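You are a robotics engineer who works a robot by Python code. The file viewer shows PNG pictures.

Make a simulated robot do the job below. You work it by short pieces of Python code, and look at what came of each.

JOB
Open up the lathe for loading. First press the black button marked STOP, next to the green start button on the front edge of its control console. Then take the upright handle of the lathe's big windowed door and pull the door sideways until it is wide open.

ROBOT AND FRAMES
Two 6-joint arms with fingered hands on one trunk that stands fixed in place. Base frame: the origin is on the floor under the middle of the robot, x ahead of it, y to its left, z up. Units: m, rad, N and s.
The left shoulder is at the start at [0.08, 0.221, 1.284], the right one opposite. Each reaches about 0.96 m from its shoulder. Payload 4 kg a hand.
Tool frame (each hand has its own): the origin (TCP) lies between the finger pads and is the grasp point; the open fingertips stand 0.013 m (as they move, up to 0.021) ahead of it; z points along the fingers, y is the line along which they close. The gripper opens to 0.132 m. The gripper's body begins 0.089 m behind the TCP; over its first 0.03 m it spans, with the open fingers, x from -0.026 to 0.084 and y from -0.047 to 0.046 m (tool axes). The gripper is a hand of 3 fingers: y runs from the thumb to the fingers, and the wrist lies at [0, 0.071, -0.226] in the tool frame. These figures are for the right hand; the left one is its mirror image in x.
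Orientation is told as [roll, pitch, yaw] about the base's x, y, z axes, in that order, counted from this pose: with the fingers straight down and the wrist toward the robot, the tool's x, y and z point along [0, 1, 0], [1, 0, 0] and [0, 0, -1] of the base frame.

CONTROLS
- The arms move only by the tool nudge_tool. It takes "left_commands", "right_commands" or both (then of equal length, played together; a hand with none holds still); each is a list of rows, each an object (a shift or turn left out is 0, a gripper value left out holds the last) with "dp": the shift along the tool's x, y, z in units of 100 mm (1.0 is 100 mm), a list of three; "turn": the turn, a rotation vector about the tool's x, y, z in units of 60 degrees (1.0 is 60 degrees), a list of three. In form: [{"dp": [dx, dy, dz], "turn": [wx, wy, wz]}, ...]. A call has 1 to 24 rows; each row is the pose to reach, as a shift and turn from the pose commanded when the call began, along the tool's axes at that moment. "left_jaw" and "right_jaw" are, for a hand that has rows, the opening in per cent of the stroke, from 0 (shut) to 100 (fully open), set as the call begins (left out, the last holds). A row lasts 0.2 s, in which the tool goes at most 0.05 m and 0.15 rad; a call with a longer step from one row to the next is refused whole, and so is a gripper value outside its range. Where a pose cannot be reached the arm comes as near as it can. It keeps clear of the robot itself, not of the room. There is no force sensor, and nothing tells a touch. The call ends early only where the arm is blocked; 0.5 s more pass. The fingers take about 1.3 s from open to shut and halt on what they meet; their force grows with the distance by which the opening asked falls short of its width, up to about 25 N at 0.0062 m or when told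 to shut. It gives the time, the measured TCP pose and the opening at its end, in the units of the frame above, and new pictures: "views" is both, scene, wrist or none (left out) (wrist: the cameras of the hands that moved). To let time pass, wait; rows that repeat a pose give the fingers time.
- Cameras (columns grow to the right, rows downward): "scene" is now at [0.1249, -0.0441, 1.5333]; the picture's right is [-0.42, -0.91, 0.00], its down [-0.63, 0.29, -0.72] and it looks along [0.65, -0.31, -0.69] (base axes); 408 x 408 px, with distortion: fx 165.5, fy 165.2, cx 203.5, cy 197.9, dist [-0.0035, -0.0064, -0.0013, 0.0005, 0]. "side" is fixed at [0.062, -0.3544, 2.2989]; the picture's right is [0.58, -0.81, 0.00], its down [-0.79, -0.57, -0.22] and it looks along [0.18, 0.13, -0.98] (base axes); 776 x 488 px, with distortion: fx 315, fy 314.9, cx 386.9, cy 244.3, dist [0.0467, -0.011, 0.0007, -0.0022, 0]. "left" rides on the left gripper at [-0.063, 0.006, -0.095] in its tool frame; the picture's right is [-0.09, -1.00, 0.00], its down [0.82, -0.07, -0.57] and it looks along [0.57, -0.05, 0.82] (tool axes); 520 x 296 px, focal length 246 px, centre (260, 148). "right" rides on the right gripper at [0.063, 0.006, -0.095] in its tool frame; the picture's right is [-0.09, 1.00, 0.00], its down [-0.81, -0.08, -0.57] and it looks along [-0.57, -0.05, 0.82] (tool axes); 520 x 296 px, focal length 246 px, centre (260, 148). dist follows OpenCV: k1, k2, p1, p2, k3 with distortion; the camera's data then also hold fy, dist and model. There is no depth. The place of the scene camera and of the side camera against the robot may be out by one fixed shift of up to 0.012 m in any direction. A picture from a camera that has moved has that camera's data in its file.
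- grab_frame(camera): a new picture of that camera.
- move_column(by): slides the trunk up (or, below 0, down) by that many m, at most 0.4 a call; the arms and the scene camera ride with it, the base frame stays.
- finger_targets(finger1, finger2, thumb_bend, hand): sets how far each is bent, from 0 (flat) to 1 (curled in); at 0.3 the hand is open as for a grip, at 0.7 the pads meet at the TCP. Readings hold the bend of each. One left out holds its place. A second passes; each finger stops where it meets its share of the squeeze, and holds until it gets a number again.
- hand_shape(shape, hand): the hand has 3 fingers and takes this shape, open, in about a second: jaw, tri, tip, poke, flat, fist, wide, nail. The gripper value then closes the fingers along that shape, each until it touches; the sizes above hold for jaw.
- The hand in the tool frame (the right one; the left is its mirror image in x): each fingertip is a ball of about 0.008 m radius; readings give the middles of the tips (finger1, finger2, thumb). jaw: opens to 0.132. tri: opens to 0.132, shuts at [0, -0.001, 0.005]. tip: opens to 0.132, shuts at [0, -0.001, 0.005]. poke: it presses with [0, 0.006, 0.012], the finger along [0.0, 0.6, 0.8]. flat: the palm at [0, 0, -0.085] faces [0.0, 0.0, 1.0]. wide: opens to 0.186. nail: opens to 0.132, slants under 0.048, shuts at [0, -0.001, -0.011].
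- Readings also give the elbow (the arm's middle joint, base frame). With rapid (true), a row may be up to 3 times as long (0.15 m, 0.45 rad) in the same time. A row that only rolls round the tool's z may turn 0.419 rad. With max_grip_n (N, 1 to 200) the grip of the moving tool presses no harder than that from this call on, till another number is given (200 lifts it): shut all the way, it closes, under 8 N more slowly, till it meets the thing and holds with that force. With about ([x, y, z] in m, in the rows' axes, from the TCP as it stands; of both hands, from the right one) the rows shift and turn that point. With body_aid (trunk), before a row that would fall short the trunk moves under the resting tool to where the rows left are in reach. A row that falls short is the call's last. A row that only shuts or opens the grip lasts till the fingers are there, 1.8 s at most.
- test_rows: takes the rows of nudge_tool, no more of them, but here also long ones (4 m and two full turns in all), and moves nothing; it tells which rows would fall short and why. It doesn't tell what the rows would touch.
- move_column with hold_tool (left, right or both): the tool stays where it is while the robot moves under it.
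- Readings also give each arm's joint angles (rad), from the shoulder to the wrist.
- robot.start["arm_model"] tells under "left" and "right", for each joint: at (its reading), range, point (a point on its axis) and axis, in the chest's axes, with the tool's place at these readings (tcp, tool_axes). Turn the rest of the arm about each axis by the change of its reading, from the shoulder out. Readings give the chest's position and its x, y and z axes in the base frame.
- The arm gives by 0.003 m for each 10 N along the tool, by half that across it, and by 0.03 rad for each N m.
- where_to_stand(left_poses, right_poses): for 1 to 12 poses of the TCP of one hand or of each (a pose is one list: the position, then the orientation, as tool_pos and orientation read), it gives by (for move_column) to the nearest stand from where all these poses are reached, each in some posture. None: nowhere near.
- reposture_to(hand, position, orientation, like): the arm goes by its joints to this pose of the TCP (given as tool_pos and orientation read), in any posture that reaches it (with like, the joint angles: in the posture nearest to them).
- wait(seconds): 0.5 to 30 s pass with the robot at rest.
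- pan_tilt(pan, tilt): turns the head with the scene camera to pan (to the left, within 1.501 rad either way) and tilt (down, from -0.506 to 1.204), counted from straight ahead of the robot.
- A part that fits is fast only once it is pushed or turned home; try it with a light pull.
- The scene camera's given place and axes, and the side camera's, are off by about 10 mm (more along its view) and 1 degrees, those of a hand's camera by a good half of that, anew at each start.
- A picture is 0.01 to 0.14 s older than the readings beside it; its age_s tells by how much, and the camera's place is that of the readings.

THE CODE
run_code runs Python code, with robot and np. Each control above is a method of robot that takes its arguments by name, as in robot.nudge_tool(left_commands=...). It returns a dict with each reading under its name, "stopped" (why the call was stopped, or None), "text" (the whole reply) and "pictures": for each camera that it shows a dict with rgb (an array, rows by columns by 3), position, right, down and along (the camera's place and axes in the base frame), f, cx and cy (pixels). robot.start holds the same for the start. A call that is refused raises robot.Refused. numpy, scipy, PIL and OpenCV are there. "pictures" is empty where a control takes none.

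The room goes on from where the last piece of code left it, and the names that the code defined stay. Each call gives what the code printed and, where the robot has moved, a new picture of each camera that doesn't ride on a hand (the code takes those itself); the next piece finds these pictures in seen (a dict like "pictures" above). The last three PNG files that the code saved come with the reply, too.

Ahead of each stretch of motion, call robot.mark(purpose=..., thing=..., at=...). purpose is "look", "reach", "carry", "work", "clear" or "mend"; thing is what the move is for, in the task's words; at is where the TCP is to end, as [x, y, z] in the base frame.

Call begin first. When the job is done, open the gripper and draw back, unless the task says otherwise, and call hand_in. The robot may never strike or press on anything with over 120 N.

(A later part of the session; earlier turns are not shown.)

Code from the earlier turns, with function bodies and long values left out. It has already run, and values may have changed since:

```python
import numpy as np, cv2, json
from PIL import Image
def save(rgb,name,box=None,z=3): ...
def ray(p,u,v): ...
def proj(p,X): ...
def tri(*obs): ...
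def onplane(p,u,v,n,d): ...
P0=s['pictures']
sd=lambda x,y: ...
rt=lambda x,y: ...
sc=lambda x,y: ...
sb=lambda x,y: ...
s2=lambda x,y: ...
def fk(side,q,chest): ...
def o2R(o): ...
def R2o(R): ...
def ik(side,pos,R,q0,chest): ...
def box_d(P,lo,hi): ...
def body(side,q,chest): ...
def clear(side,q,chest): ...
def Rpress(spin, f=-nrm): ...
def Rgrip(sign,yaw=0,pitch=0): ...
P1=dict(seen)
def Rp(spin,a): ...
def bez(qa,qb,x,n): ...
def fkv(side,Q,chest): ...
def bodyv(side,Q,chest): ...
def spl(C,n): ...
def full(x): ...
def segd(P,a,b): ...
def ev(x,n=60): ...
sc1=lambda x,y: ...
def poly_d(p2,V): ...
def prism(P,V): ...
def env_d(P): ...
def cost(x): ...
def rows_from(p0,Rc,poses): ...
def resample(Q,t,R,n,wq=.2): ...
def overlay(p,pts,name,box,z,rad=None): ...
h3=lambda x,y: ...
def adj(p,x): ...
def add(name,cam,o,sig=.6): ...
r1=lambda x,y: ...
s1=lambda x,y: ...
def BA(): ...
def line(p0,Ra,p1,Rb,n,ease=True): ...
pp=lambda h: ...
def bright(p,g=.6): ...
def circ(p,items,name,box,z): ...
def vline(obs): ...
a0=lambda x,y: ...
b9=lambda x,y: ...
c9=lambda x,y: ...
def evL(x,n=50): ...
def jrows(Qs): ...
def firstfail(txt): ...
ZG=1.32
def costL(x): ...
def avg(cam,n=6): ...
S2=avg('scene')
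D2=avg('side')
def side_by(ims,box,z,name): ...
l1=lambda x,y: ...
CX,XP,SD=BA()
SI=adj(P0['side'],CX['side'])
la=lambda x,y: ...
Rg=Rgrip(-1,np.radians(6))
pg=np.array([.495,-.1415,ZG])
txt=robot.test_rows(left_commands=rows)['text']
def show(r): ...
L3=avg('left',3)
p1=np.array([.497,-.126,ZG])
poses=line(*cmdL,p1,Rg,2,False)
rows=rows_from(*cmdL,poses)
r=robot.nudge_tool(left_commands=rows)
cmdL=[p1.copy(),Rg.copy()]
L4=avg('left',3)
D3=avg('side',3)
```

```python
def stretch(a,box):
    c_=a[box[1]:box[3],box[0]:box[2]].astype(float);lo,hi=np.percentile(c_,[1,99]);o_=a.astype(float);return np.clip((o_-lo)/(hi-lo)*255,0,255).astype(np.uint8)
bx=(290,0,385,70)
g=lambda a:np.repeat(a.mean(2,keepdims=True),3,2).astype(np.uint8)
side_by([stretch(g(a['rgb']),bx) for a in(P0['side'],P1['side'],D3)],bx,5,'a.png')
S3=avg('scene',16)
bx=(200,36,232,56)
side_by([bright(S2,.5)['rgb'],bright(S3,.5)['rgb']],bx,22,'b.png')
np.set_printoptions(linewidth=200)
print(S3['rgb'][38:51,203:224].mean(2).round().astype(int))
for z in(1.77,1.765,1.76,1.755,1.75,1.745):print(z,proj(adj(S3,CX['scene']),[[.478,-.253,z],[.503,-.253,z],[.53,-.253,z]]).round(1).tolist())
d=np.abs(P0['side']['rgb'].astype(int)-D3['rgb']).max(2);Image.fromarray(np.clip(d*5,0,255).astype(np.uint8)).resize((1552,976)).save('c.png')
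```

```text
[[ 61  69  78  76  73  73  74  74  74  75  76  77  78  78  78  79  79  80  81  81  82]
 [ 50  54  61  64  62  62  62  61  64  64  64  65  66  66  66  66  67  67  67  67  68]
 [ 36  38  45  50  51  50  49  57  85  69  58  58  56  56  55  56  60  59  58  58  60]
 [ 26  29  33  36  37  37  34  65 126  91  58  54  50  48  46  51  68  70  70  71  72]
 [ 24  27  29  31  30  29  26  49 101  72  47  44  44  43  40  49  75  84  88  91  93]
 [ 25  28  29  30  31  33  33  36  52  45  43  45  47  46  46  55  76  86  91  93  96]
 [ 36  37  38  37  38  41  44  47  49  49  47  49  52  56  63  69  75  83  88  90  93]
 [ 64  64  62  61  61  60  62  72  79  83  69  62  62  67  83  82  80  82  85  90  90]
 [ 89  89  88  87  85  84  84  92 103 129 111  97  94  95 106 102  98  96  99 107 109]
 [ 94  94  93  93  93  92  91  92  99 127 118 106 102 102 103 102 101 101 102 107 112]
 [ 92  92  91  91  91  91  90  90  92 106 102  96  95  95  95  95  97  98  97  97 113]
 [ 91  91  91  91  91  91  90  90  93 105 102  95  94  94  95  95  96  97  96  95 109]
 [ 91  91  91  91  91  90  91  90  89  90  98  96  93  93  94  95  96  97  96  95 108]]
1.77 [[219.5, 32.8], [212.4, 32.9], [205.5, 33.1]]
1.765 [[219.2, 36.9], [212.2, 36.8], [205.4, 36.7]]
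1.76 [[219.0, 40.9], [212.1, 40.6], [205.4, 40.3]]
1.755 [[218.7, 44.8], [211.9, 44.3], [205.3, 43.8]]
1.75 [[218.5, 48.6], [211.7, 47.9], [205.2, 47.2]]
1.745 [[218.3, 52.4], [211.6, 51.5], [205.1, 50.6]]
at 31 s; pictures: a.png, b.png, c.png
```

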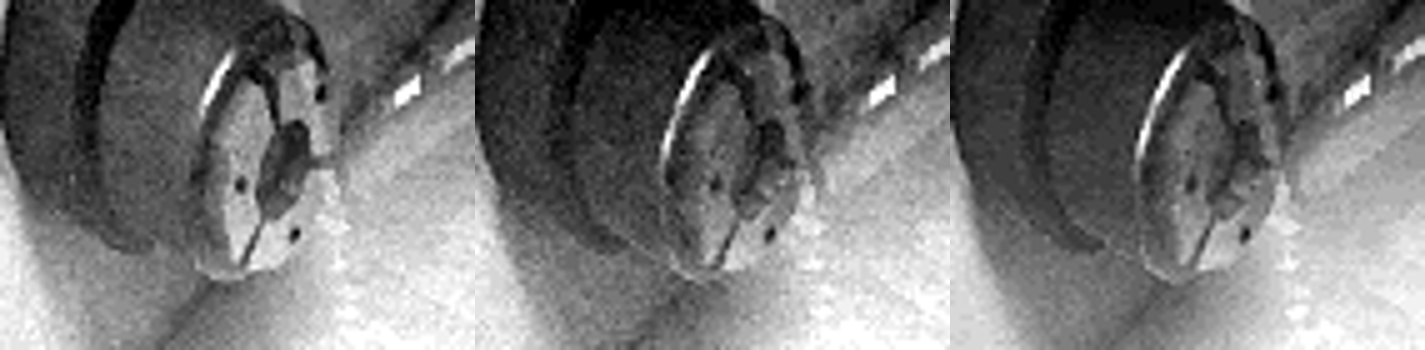

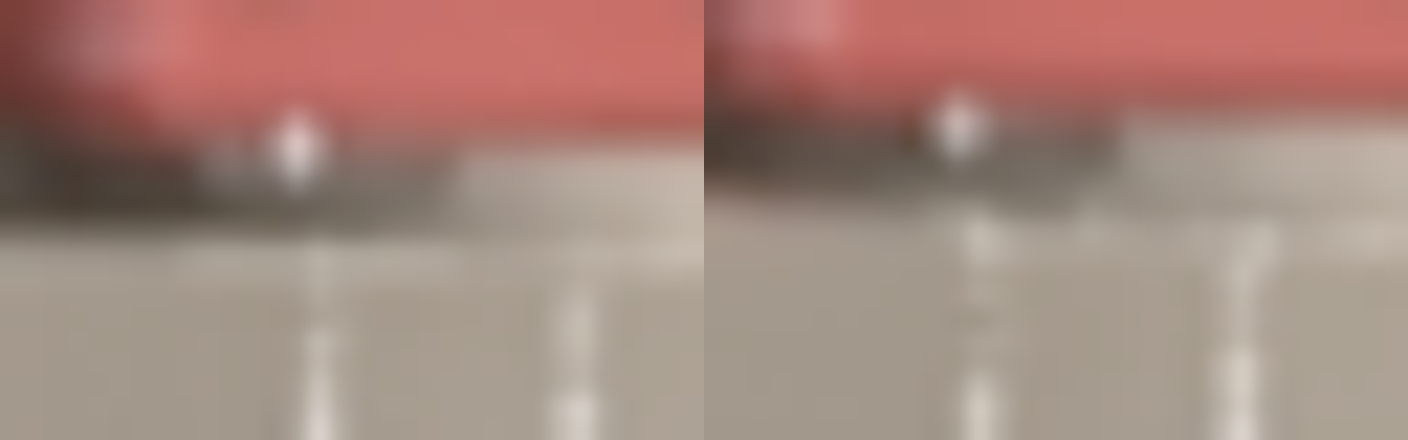

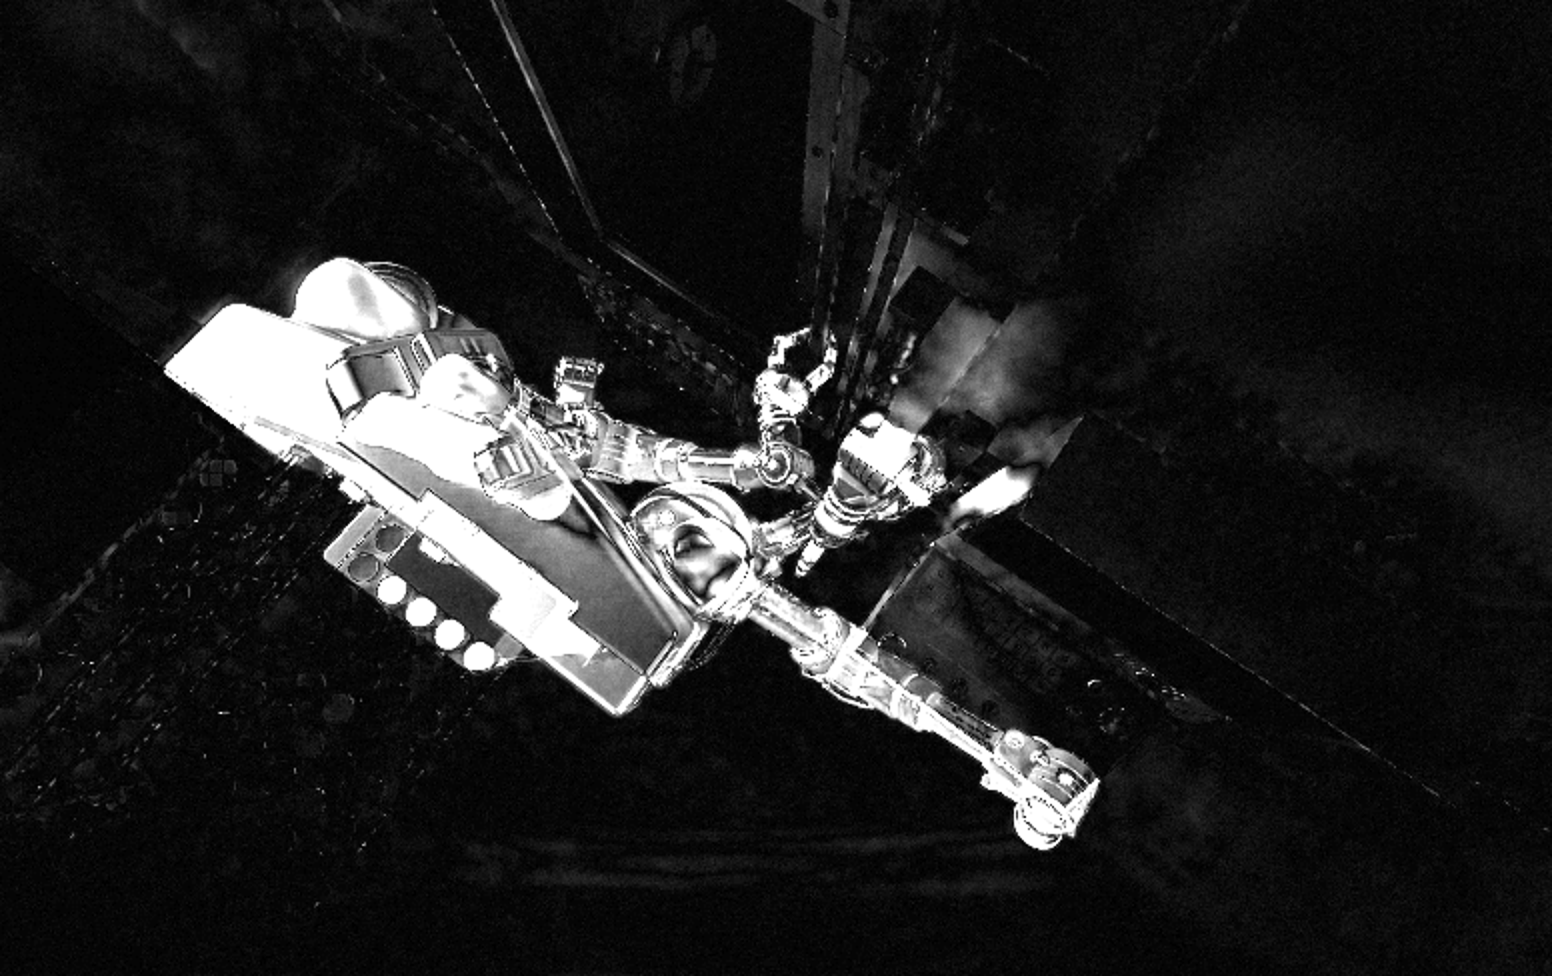

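```python
p1=np.array([.498,-.118,ZG])
poses=line(*cmdL,p1,Rg,2,False);rows=rows_from(*cmdL,poses)
r=robot.nudge_tool(left_commands=rows);last=r;cmdL=[p1.copy(),Rg.copy()];show(r)
L4=avg('left',3);save(bright(L4,.7)['rgb'],'a.png',None,2.5)
D3=avg('side',3)
side_by([bright(D2)['rgb'],bright(D3)['rgb']],(420,50,510,135),8,'b.png')
```

```text
t 32.3
stopped None
left_tool_pos [0.5083, -0.1238, 1.3187]
left_orientation [1.571, 0.007, -1.46]
left_grip_width 0.0185
left_bend [0.63, 0.63, 0.84]
left_fingertips [[-0.0119, 0.0194, 0.0052], [0.0126, 0.02, 0.0047], [0.0003, -0.0031, -0.0017]]
left_joint angles [-1.127, 0.333, 0.0, 1.731, -1.752, -1.89, -0.52]
chest position [0.009, -0.0091, 1.5337]
cmd [ 0.498 -0.118  1.32 ] [ 1.5708  0.     -1.4661] meas-cmd [ 0.0103 -0.0058 -0.0013]
at 32 s; pictures: scene, side, a.png, b.png
```

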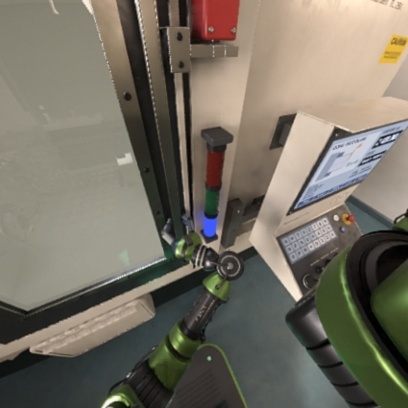

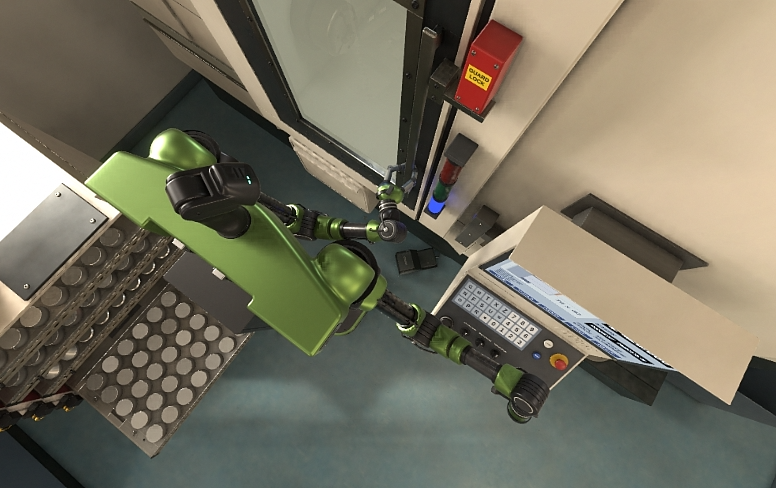

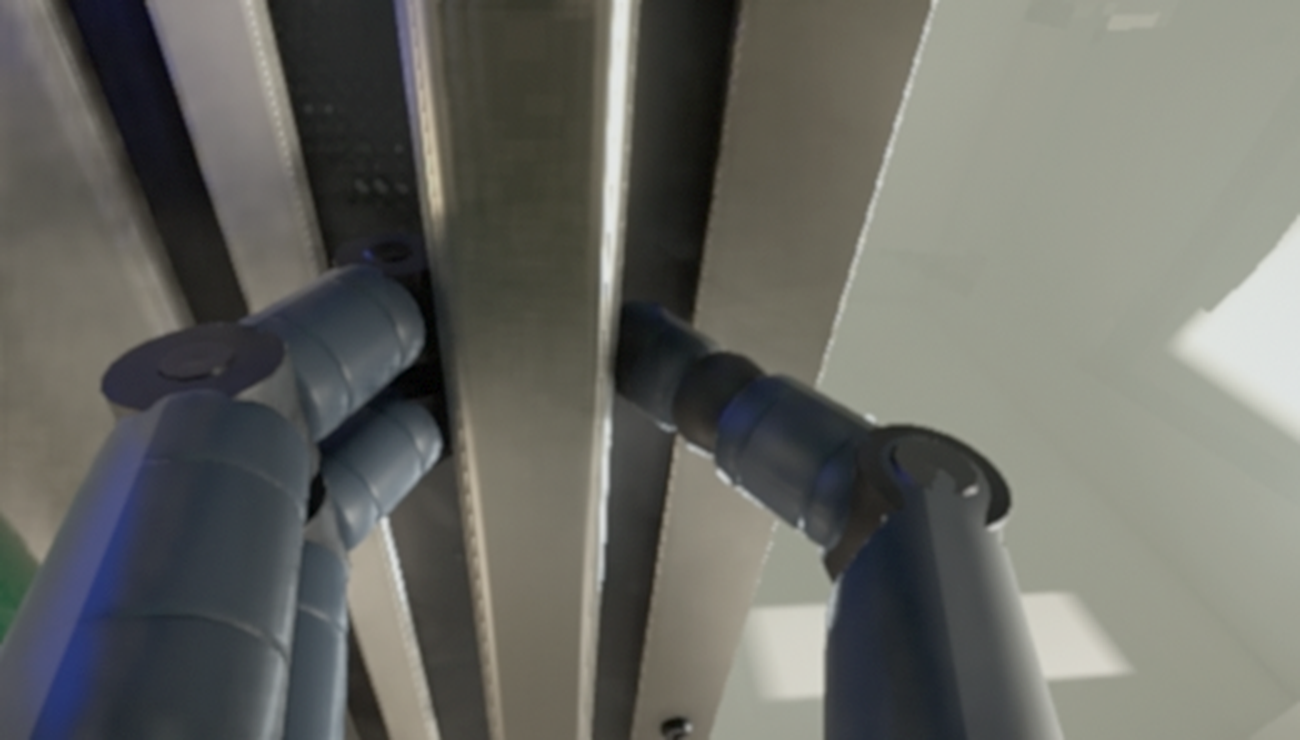

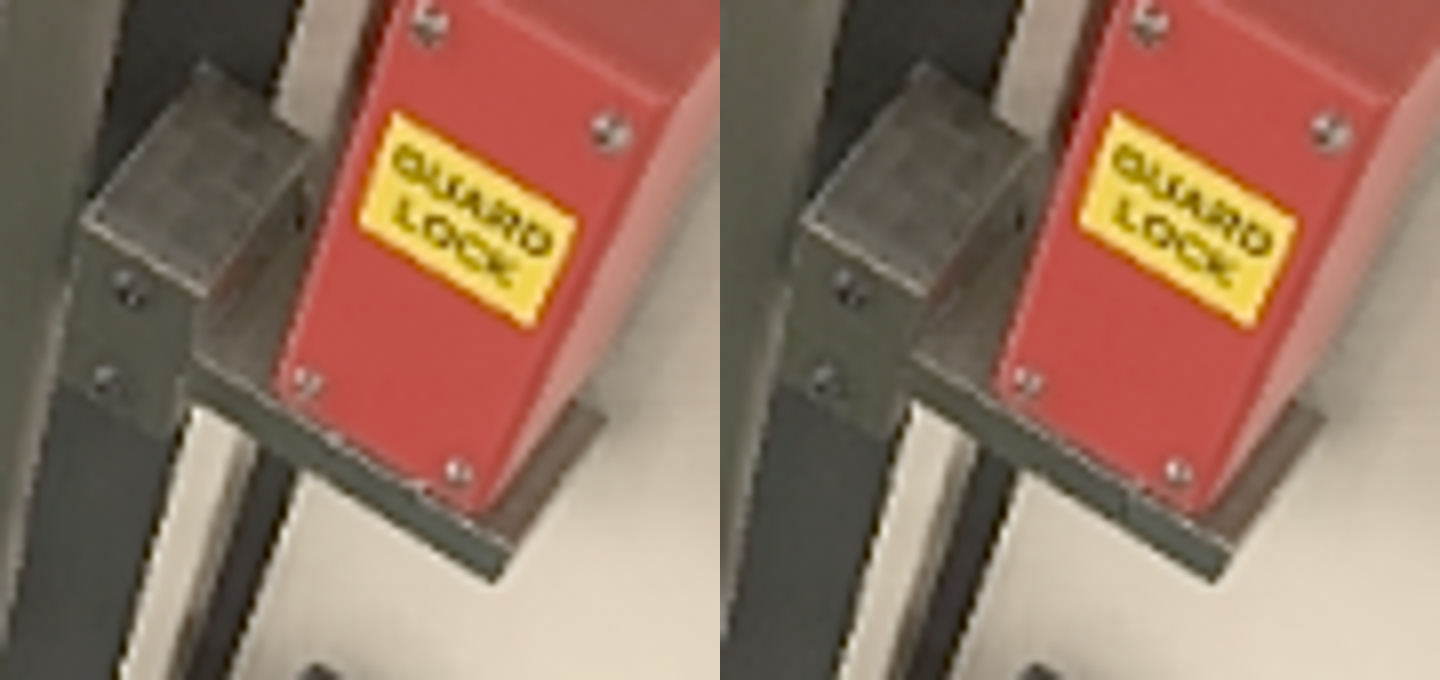

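```python
print(last['chest axes'],last['chest position'],last['right_tool_pos'])
def shift(a,b,box):
    A=cv2.cvtColor(a[box[1]:box[3],box[0]:box[2]],cv2.COLOR_RGB2GRAY).astype(np.float32);Bq=cv2.cvtColor(b[box[1]:box[3],box[0]:box[2]],cv2.COLOR_RGB2GRAY).astype(np.float32)
    W=np.eye(2,3,dtype=np.float32);cv2.findTransformECC(A,Bq,W,cv2.MOTION_TRANSLATION,(3,200,1e-6),None,3);return W[:,2]
D3=avg('side',8)
for nm,bx in{'handle top':(415,18,446,48),'bolt':(400,0,424,24),'bracket':(428,70,446,104),'red (fixed)':(465,55,500,100),'door left':(255,70,310,130)}.items():print(nm,shift(D2['rgb'],D3['rgb'],bx))
print('px per mm',(proj(SI,[.49,-.13,1.85])-proj(SI,[.49,-.14,1.85]))/10)
def armdef(r):
    A=np.array(r['chest axes']).T;cp=np.array(r['chest position'])
    p,t,R=fk('left',r['left_joint angles'],np.zeros(3));return t,cp+A@t
print(armdef(last),last['left_tool_pos'])
qc,_=ik('left',cmdL[0],cmdL[1],last['left_joint angles'],np.array([0,0,1.5335]));print(qc,np.array(last['left_joint angles'])-qc)
```

```text
[[1.0, -0.0001, -0.0052], [0.0002, 1.0, 0.0064], [0.0052, -0.0064, 1.0]] [0.009, -0.0091, 1.5337] [0.122, -0.8496, 1.1929]
handle top [-0.065  -0.0657]
bolt [-0.0969 -0.0338]
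bracket [ 0.0232 -0.122 ]
red (fixed) [-0.0089 -0.0091]
door left [-0.05   -0.0171]
px per mm [[-0.4877 -0.2953]]
(array([ 0.4996, -0.1148, -0.2117]), array([ 0.5075, -0.1226,  1.3186])) [0.5083, -0.1238, 1.3187]
[-1.1328  0.334   0.      1.7272 -1.7481 -1.8914 -0.5207] [ 0.0058 -0.001   0.      0.0038 -0.0039  0.0014  0.0007]
at 32 s; pictures: none, as the robot has not moved
```

```python
Rg2=Rgrip(-1,np.radians(-8));p1=np.array([.510,-.117,ZG])
poses=line(*cmdL,p1,Rg2,4,False);rows=rows_from(*cmdL,poses)
r=robot.nudge_tool(left_commands=rows);last=r;cmdL=[p1.copy(),Rg2.copy()];show(r);print(r['chest axes'][2])
L4=avg('left',3);save(bright(L4,.7)['rgb'],'a.png',None,2.5)
D3=avg('side',4)
side_by([bright(D2)['rgb'],bright(D3)['rgb']],(420,50,510,135),8,'b.png')
try:print(shift(D2['rgb'],D3['rgb'],(415,18,446,48)))
except Exception as e:print('moved a lot?')
```

```text
t 33.6
stopped None
left_tool_pos [0.5167, -0.1266, 1.3184]
left_orientation [1.568, 0.003, -1.701]
left_grip_width 0.0184
left_bend [0.64, 0.64, 0.87]
left_fingertips [[-0.0123, 0.0186, 0.0038], [0.0123, 0.0195, 0.0047], [0.0005, 0.0014, -0.0057]]
left_joint angles [-1.086, 0.211, 0.0, 1.904, -1.616, -1.642, -0.543]
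chest position [0.005, -0.0095, 1.5326]
cmd [ 0.51  -0.117  1.32 ] [ 1.5708  0.     -1.7104] meas-cmd [ 0.0067 -0.0096 -0.0016]
[0.0033, -0.0072, 1.0]
[-0.1926 -0.1031]
at 34 s; pictures: scene, side, a.png, b.png
```

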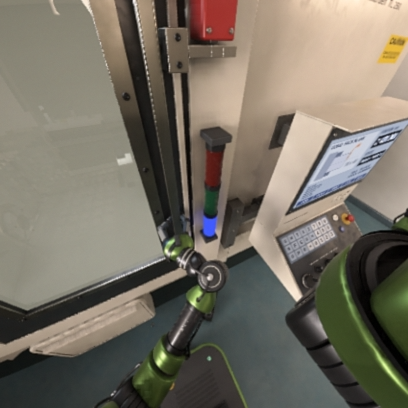

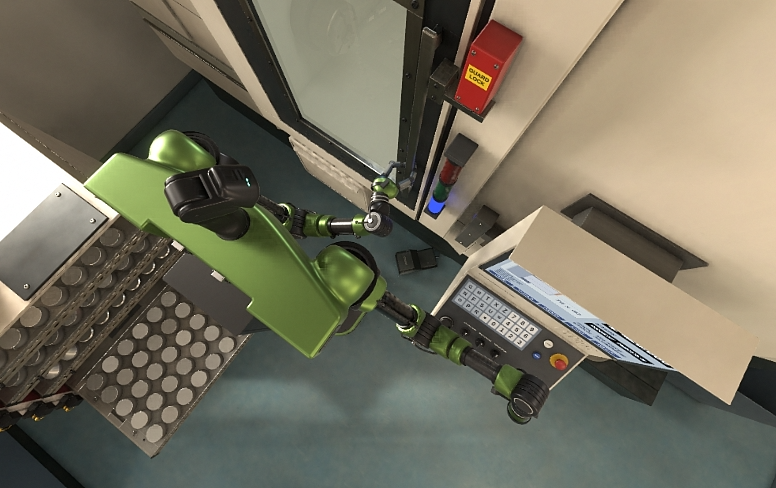

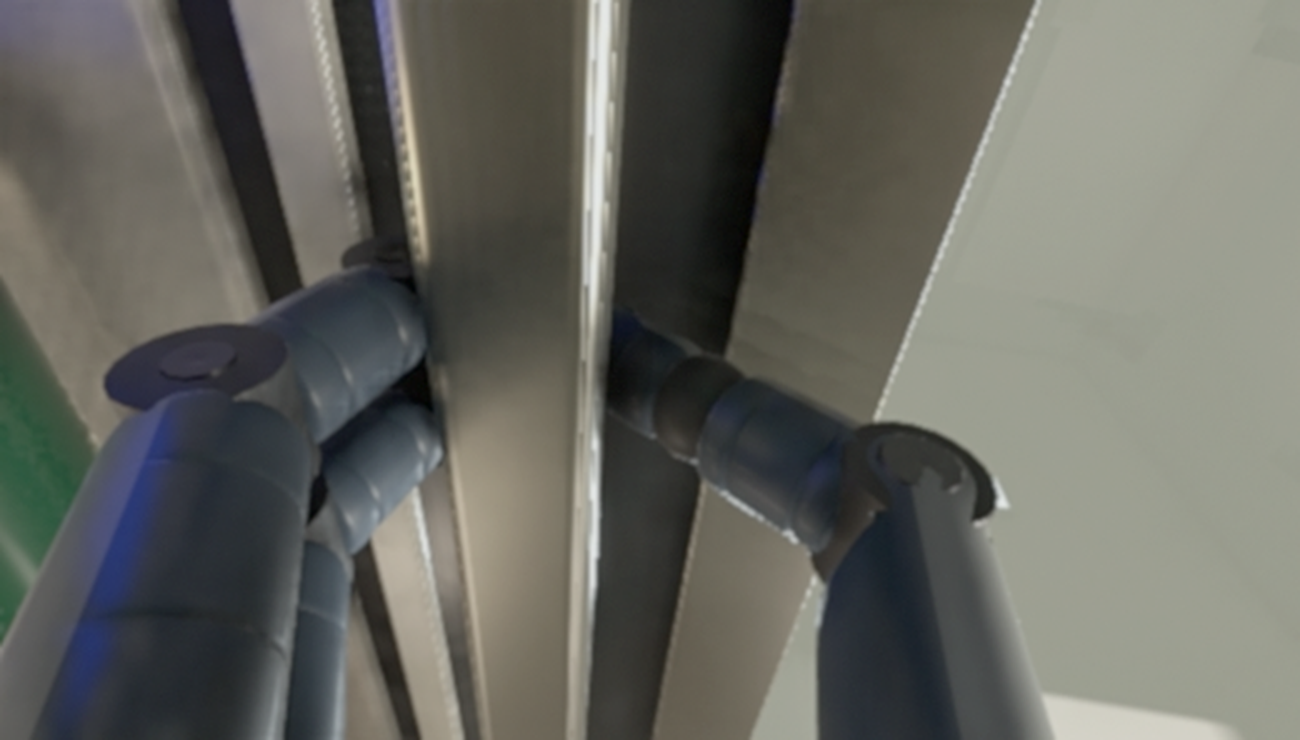

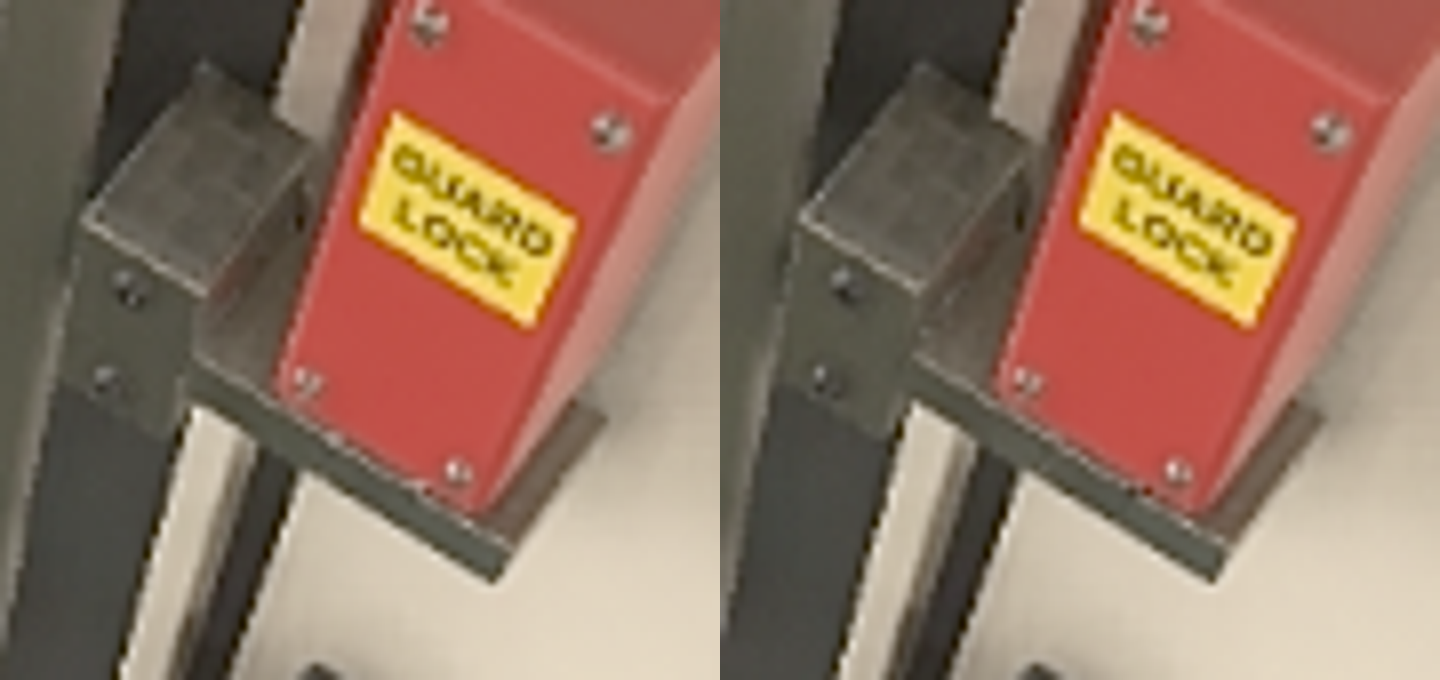

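```python
p1=np.array([.512,-.113,ZG])
poses=[(p1,Rg2)];rows=rows_from(*cmdL,poses)
r=robot.nudge_tool(left_commands=rows);last=r;cmdL=[p1.copy(),Rg2.copy()];show(r);print(r['chest axes'][2])
L4=avg('left',3);save(bright(L4,.7)['rgb'],'a.png',None,2.5)
D3=avg('side',4)
side_by([bright(D2)['rgb'],bright(D3)['rgb']],(420,50,510,135),8,'b.png')
try:print(shift(D2['rgb'],D3['rgb'],(415,18,446,48)))
except Exception as e:print('moved a lot?')
```

```text
t 34.1
stopped None
left_tool_pos [0.5172, -0.1257, 1.3173]
left_orientation [1.57, 0.007, -1.702]
left_grip_width 0.0186
left_bend [0.64, 0.64, 0.88]
left_fingertips [[-0.0123, 0.0186, 0.0038], [0.0123, 0.0195, 0.0047], [-0.0001, 0.0018, -0.0048]]
left_joint angles [-1.079, 0.206, 0.0, 1.913, -1.613, -1.634, -0.545]
chest position [0.0044, -0.0128, 1.5338]
cmd [ 0.512 -0.113  1.32 ] [ 1.5708  0.     -1.7104] meas-cmd [ 0.0052 -0.0127 -0.0027]
[0.0028, -0.0083, 1.0]
[-0.3404 -0.2512]
at 34 s; pictures: scene, side, a.png, b.png
```

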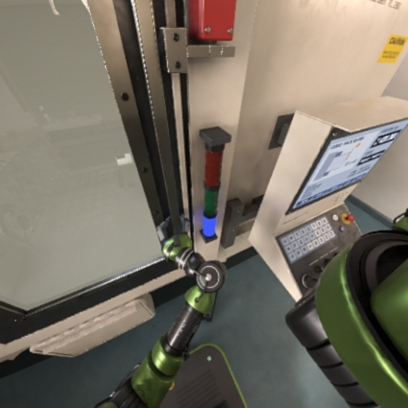

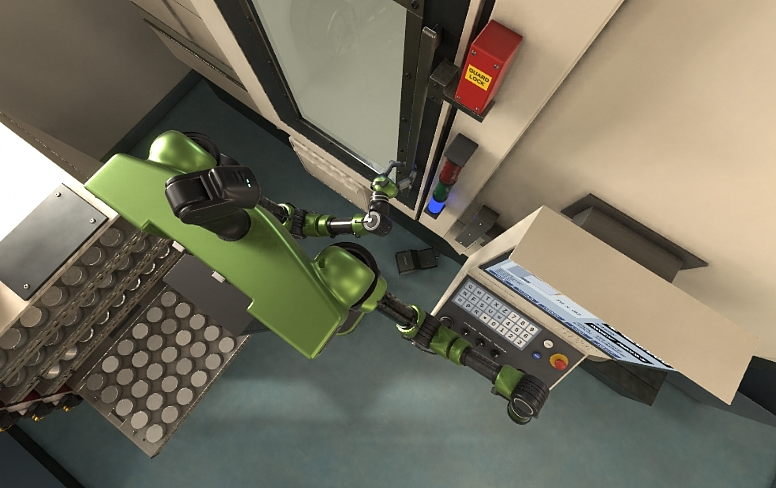

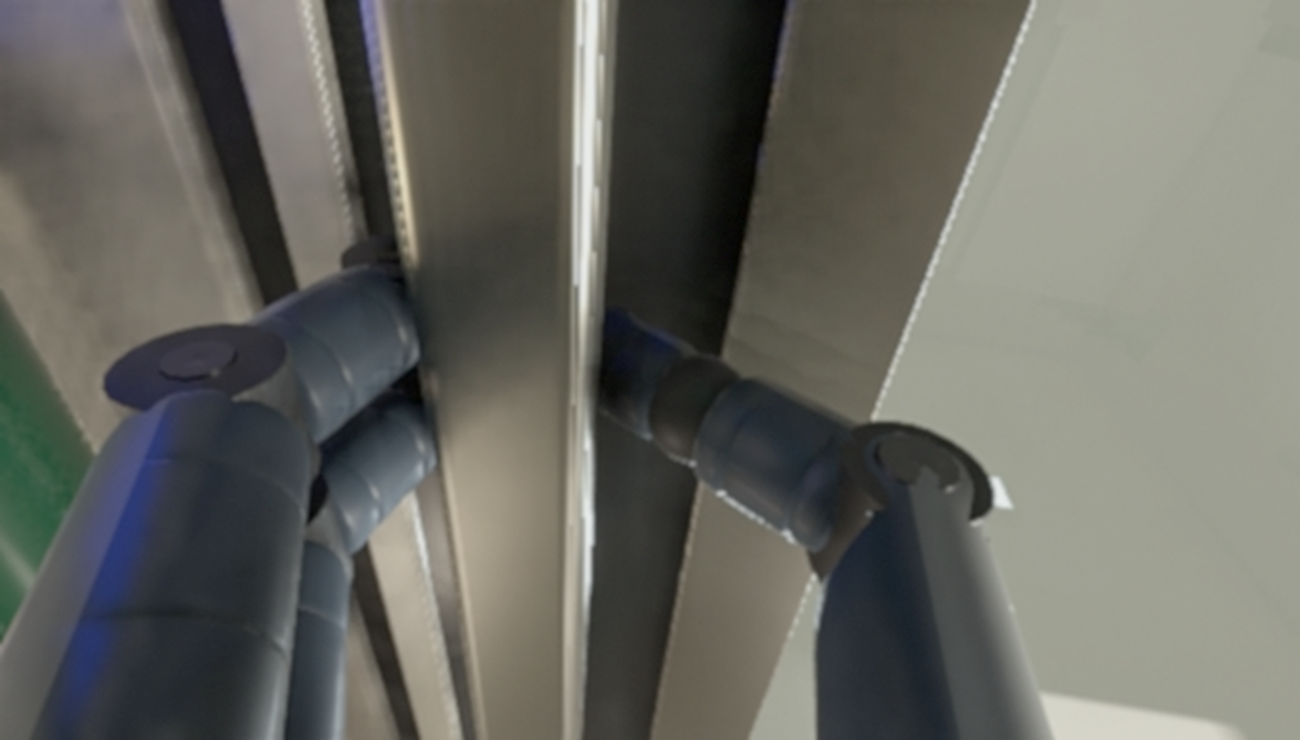

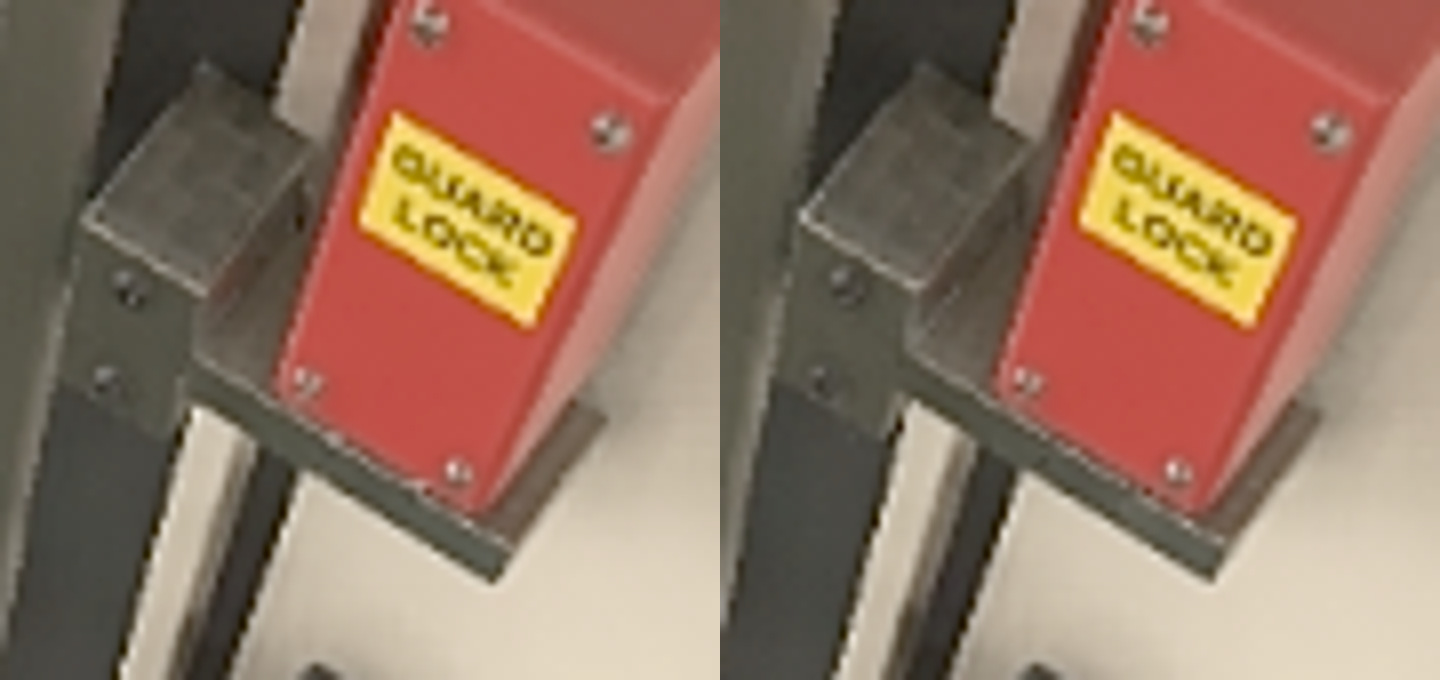

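```python
import time
for i in range(3):
    D3=avg('side',4);print(shift(D2['rgb'],D3['rgb'],(415,18,446,48)),shift(D2['rgb'],D3['rgb'],(400,0,424,24)))
S4=avg('scene',12)
side_by([bright(S2,.5)['rgb'],bright(S3,.5)['rgb'],bright(S4,.5)['rgb']],(200,32,230,56),16,'a.png')
print(S4['rgb'][36:50,201:226].mean(2).round().astype(int))
print(S2['rgb'][39:52,203:228].mean(2).round().astype(int))
```

```text
[-0.3335 -0.248 ] [-0.3518 -0.2091]
[-0.3229 -0.2444] [-0.3591 -0.2112]
[-0.3297 -0.2404] [-0.3611 -0.2016]
[[ 79  91  93  87  80  80  81  81  81  82  83  84  83  83  83  84  83  84  84  85  84  84  84  84  84]
 [ 66  78  81  78  75  76  78  78  78  79  80  80  80  80  81  81  81  82  82  83  83  83  83  83  83]
 [ 50  61  67  66  66  67  68  69  69  70  71  69  69  69  70  69  69  70  70  71  72  71  72  72  72]
 [ 35  42  48  49  49  50  52  54  56  56  57  57  60  61  60  60  63  63  62  63  63  63  62  63  63]
 [ 28  30  34  36  40  42  41  45  54  52  48  48  48  48  46  49  68  69  66  67  70  71  73  74  75]
 [ 26  27  29  31  36  40  38  42  59  54  45  44  42  42  39  51  88  93  96 101 106 111 116 119 123]
 [ 25  27  28  29  33  37  37  37  43  41  40  41  41  41  40  56  88  95  99 104 110 114 118 123 126]
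 [ 23  26  27  27  29  32  35  37  38  40  41  42  43  46  50  65  80  89  93  98 103 108 111 115 119]
 [ 42  44  44  44  43  45  46  49  65  62  58  56  56  58  60  64  72  83  86  90  98 105 105 107 112]
 [ 87  88  88  88  87  88  87  95 129 118 101  96  95  95  93  87  90  93  93  97 114 130 117 115 121]
 [106 105 105 106 106 105 104 117 165 146 115 109 109 109 107 100 101 100  99 101 115 128 116 114 117]
 [ 94  93  92  92  92  92  91  97 130 118  98  96  97  96  97  96  96  96  95  94 101 111 100  98  99]
 [ 90  90  90  89  90  89  88  91 108 103  94  93  94  94  95  94  95  95  94  94 109 134 104  95  97]
 [ 90  90  90  90  90  90  89  94 117 110  96  94  95  95  95  95  96  96  94  92 103 124 101  96  98]]
[[ 43  54  61  71  79  82  80  79  80  80  81  81  83  82  83  84  84  84  84  84  85  84  85  84  84]
 [ 32  38  44  56  69  72  71  71  71  71  75  72  74  75  76  77  76  77  77  77  77  76  77  76  76]
 [ 26  31  34  40  52  58  60  61  59  72 106  76  63  67  69  70  69  69  70  69  69  69  69  67  64]
 [ 21  24  27  30  35  41  51  57  54  87 155  95  57  60  62  61  60  62  70  72  73  75  77  78  78]
 [ 15  17  19  20  21  26  42  53  51  72 124  78  52  53  54  53  52  60  83  90  93  98 104 109 113]
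 [ 15  16  18  19  19  21  31  39  40  44  64  50  47  49  50  51  53  66  85  91  94 100 107 112 116]
 [ 17  18  19  19  20  20  24  29  32  34  37  40  43  45  49  53  58  68  78  85  90  96 101 106 110]
 [ 41  41  41  41  42  45  49  49  49  48  50  57  54  56  63  66  69  74  78  85  89  93  99 105 107]
 [ 80  80  79  78  80  89  96  97  96  96  99 113 105 103 106 106 105 103  97  98 100 103 111 121 121]
 [ 95  94  93  93  93  97 101 102 102 101 104 117 111 108 108 107 106 105 100 101 101 101 106 115 113]
 [ 92  92  92  91  91  91  92  91  91  91  94 110 102  97  94  95  96  96  97  97  97  97 111 124 108]
 [ 91  91  91  91  90  90  90  89  90  89  90 104 103  95  93  94  94  95  96  97  95  97 119 136 107]
 [ 91  91  91  90  91  91  91  90  90  89  98 130 111  97  94  95  96  96  97  97  96  98 118 135 106]]
at 34 s; pictures: a.png
```

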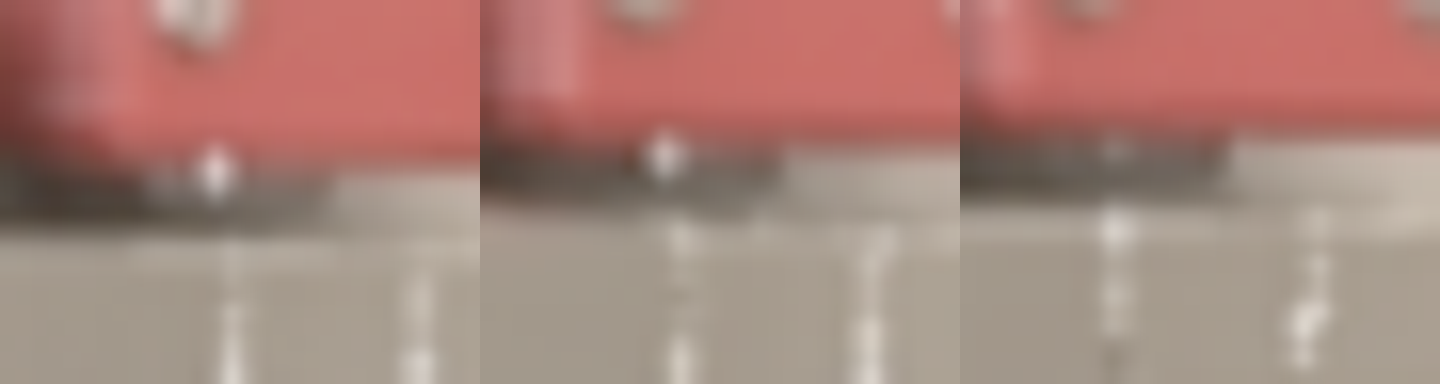

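```python
p1=np.array([.5135,-.109,ZG])
poses=[(p1,Rg2)];rows=rows_from(*cmdL,poses)
r=robot.nudge_tool(left_commands=rows);last=r;cmdL=[p1.copy(),Rg2.copy()];show(r);print(r['chest axes'][2])
D3=avg('side',4)
side_by([bright(D2)['rgb'],bright(D3)['rgb']],(420,50,510,135),8,'b.png')
try:print(shift(D2['rgb'],D3['rgb'],(415,18,446,48)))
except Exception as e:print('moved a lot?')
```

```text
t 34.9
stopped None
left_tool_pos [0.5175, -0.1205, 1.3186]
left_orientation [1.57, 0.007, -1.702]
left_grip_width 0.0183
left_bend [0.64, 0.64, 0.88]
left_fingertips [[-0.0123, 0.0186, 0.0038], [0.0123, 0.0195, 0.0047], [0.0002, 0.0032, -0.006]]
left_joint angles [-1.073, 0.197, 0.0, 1.923, -1.609, -1.628, -0.546]
chest position [0.0043, -0.0132, 1.5338]
cmd [ 0.5135 -0.109   1.32  ] [ 1.5708  0.     -1.7104] meas-cmd [ 0.004  -0.0115 -0.0014]
[0.0027, -0.0086, 1.0]
[-2.1726 -1.3785]
at 35 s; pictures: scene, side, b.png
```

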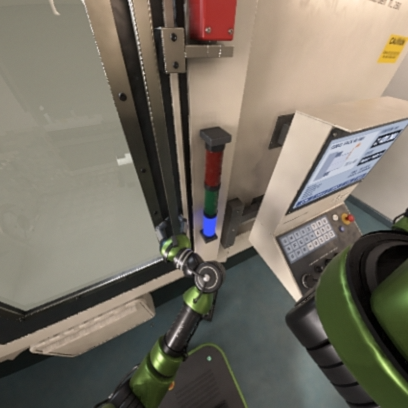

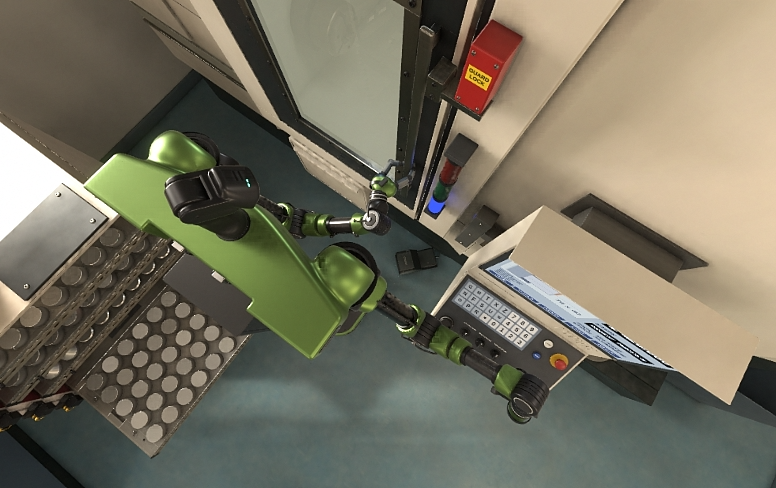

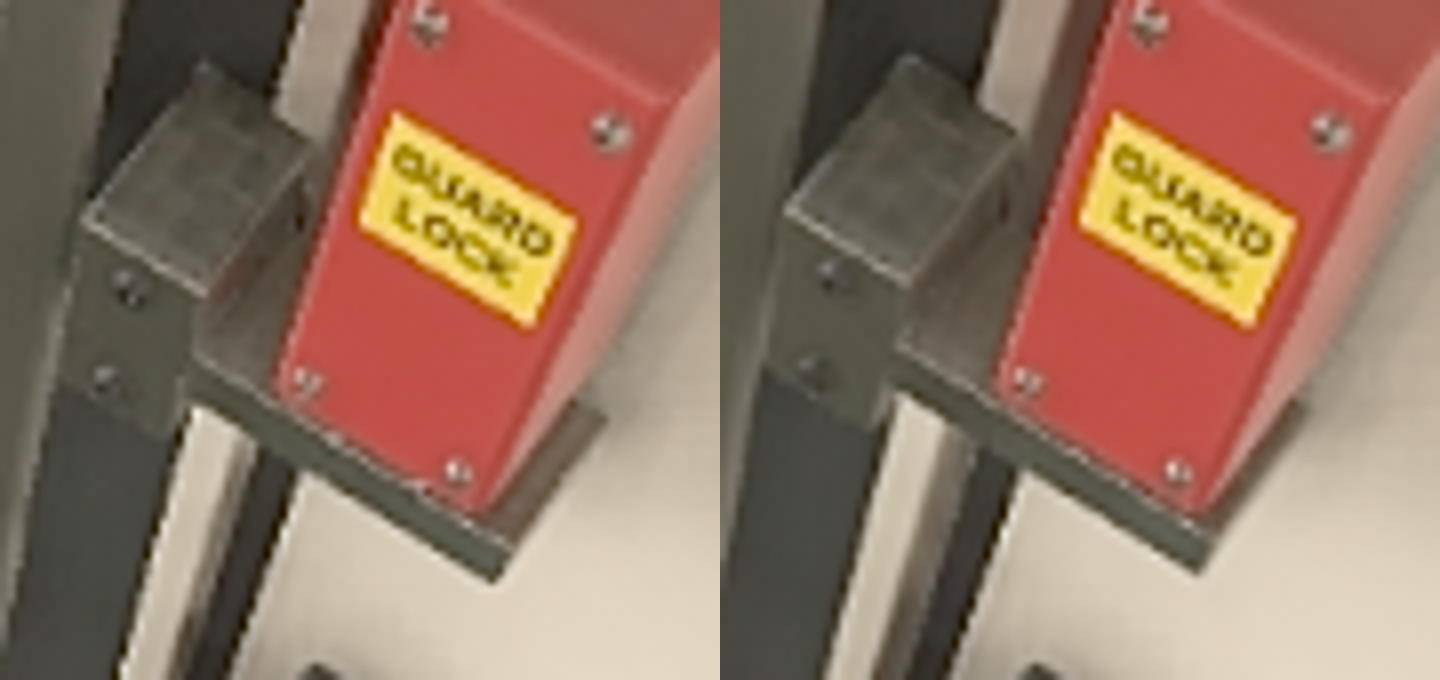

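```python
p1=np.array([.5145,-.102,ZG])
poses=line(*cmdL,p1,Rg2,2,False);rows=rows_from(*cmdL,poses)
r=robot.nudge_tool(left_commands=rows);last=r;cmdL=[p1.copy(),Rg2.copy()];show(r);print(r['chest axes'][2])
D3=avg('side',4)
side_by([bright(D2)['rgb'],bright(D3)['rgb']],(420,50,510,135),8,'b.png')
L4=avg('left',3);save(bright(L4,.7)['rgb'],'a.png',None,2.5)
# door plane, from the window's bolts, and a test of the whole pull
save(bright(S2)['rgb'],'c.png',(0,150,200,360),5)
```

```text
t 36.6
stopped None
left_tool_pos [0.5186, -0.1073, 1.3178]
left_orientation [1.573, 0.006, -1.707]
left_grip_width 0.016
left_bend [0.68, 0.68, 0.87]
left_fingertips [[-0.0124, 0.0127, 0.0015], [0.0125, 0.0132, 0.0023], [0.0006, 0.001, -0.0055]]
left_joint angles [-1.059, 0.175, 0.0, 1.95, -1.602, -1.613, -0.553]
chest position [0.0035, -0.0093, 1.5348]
cmd [ 0.5145 -0.102   1.32  ] [ 1.5708  0.     -1.7104] meas-cmd [ 0.0041 -0.0053 -0.0022]
[0.0023, -0.0059, 1.0]
at 37 s; pictures: scene, side, b.png, a.png, c.png
```

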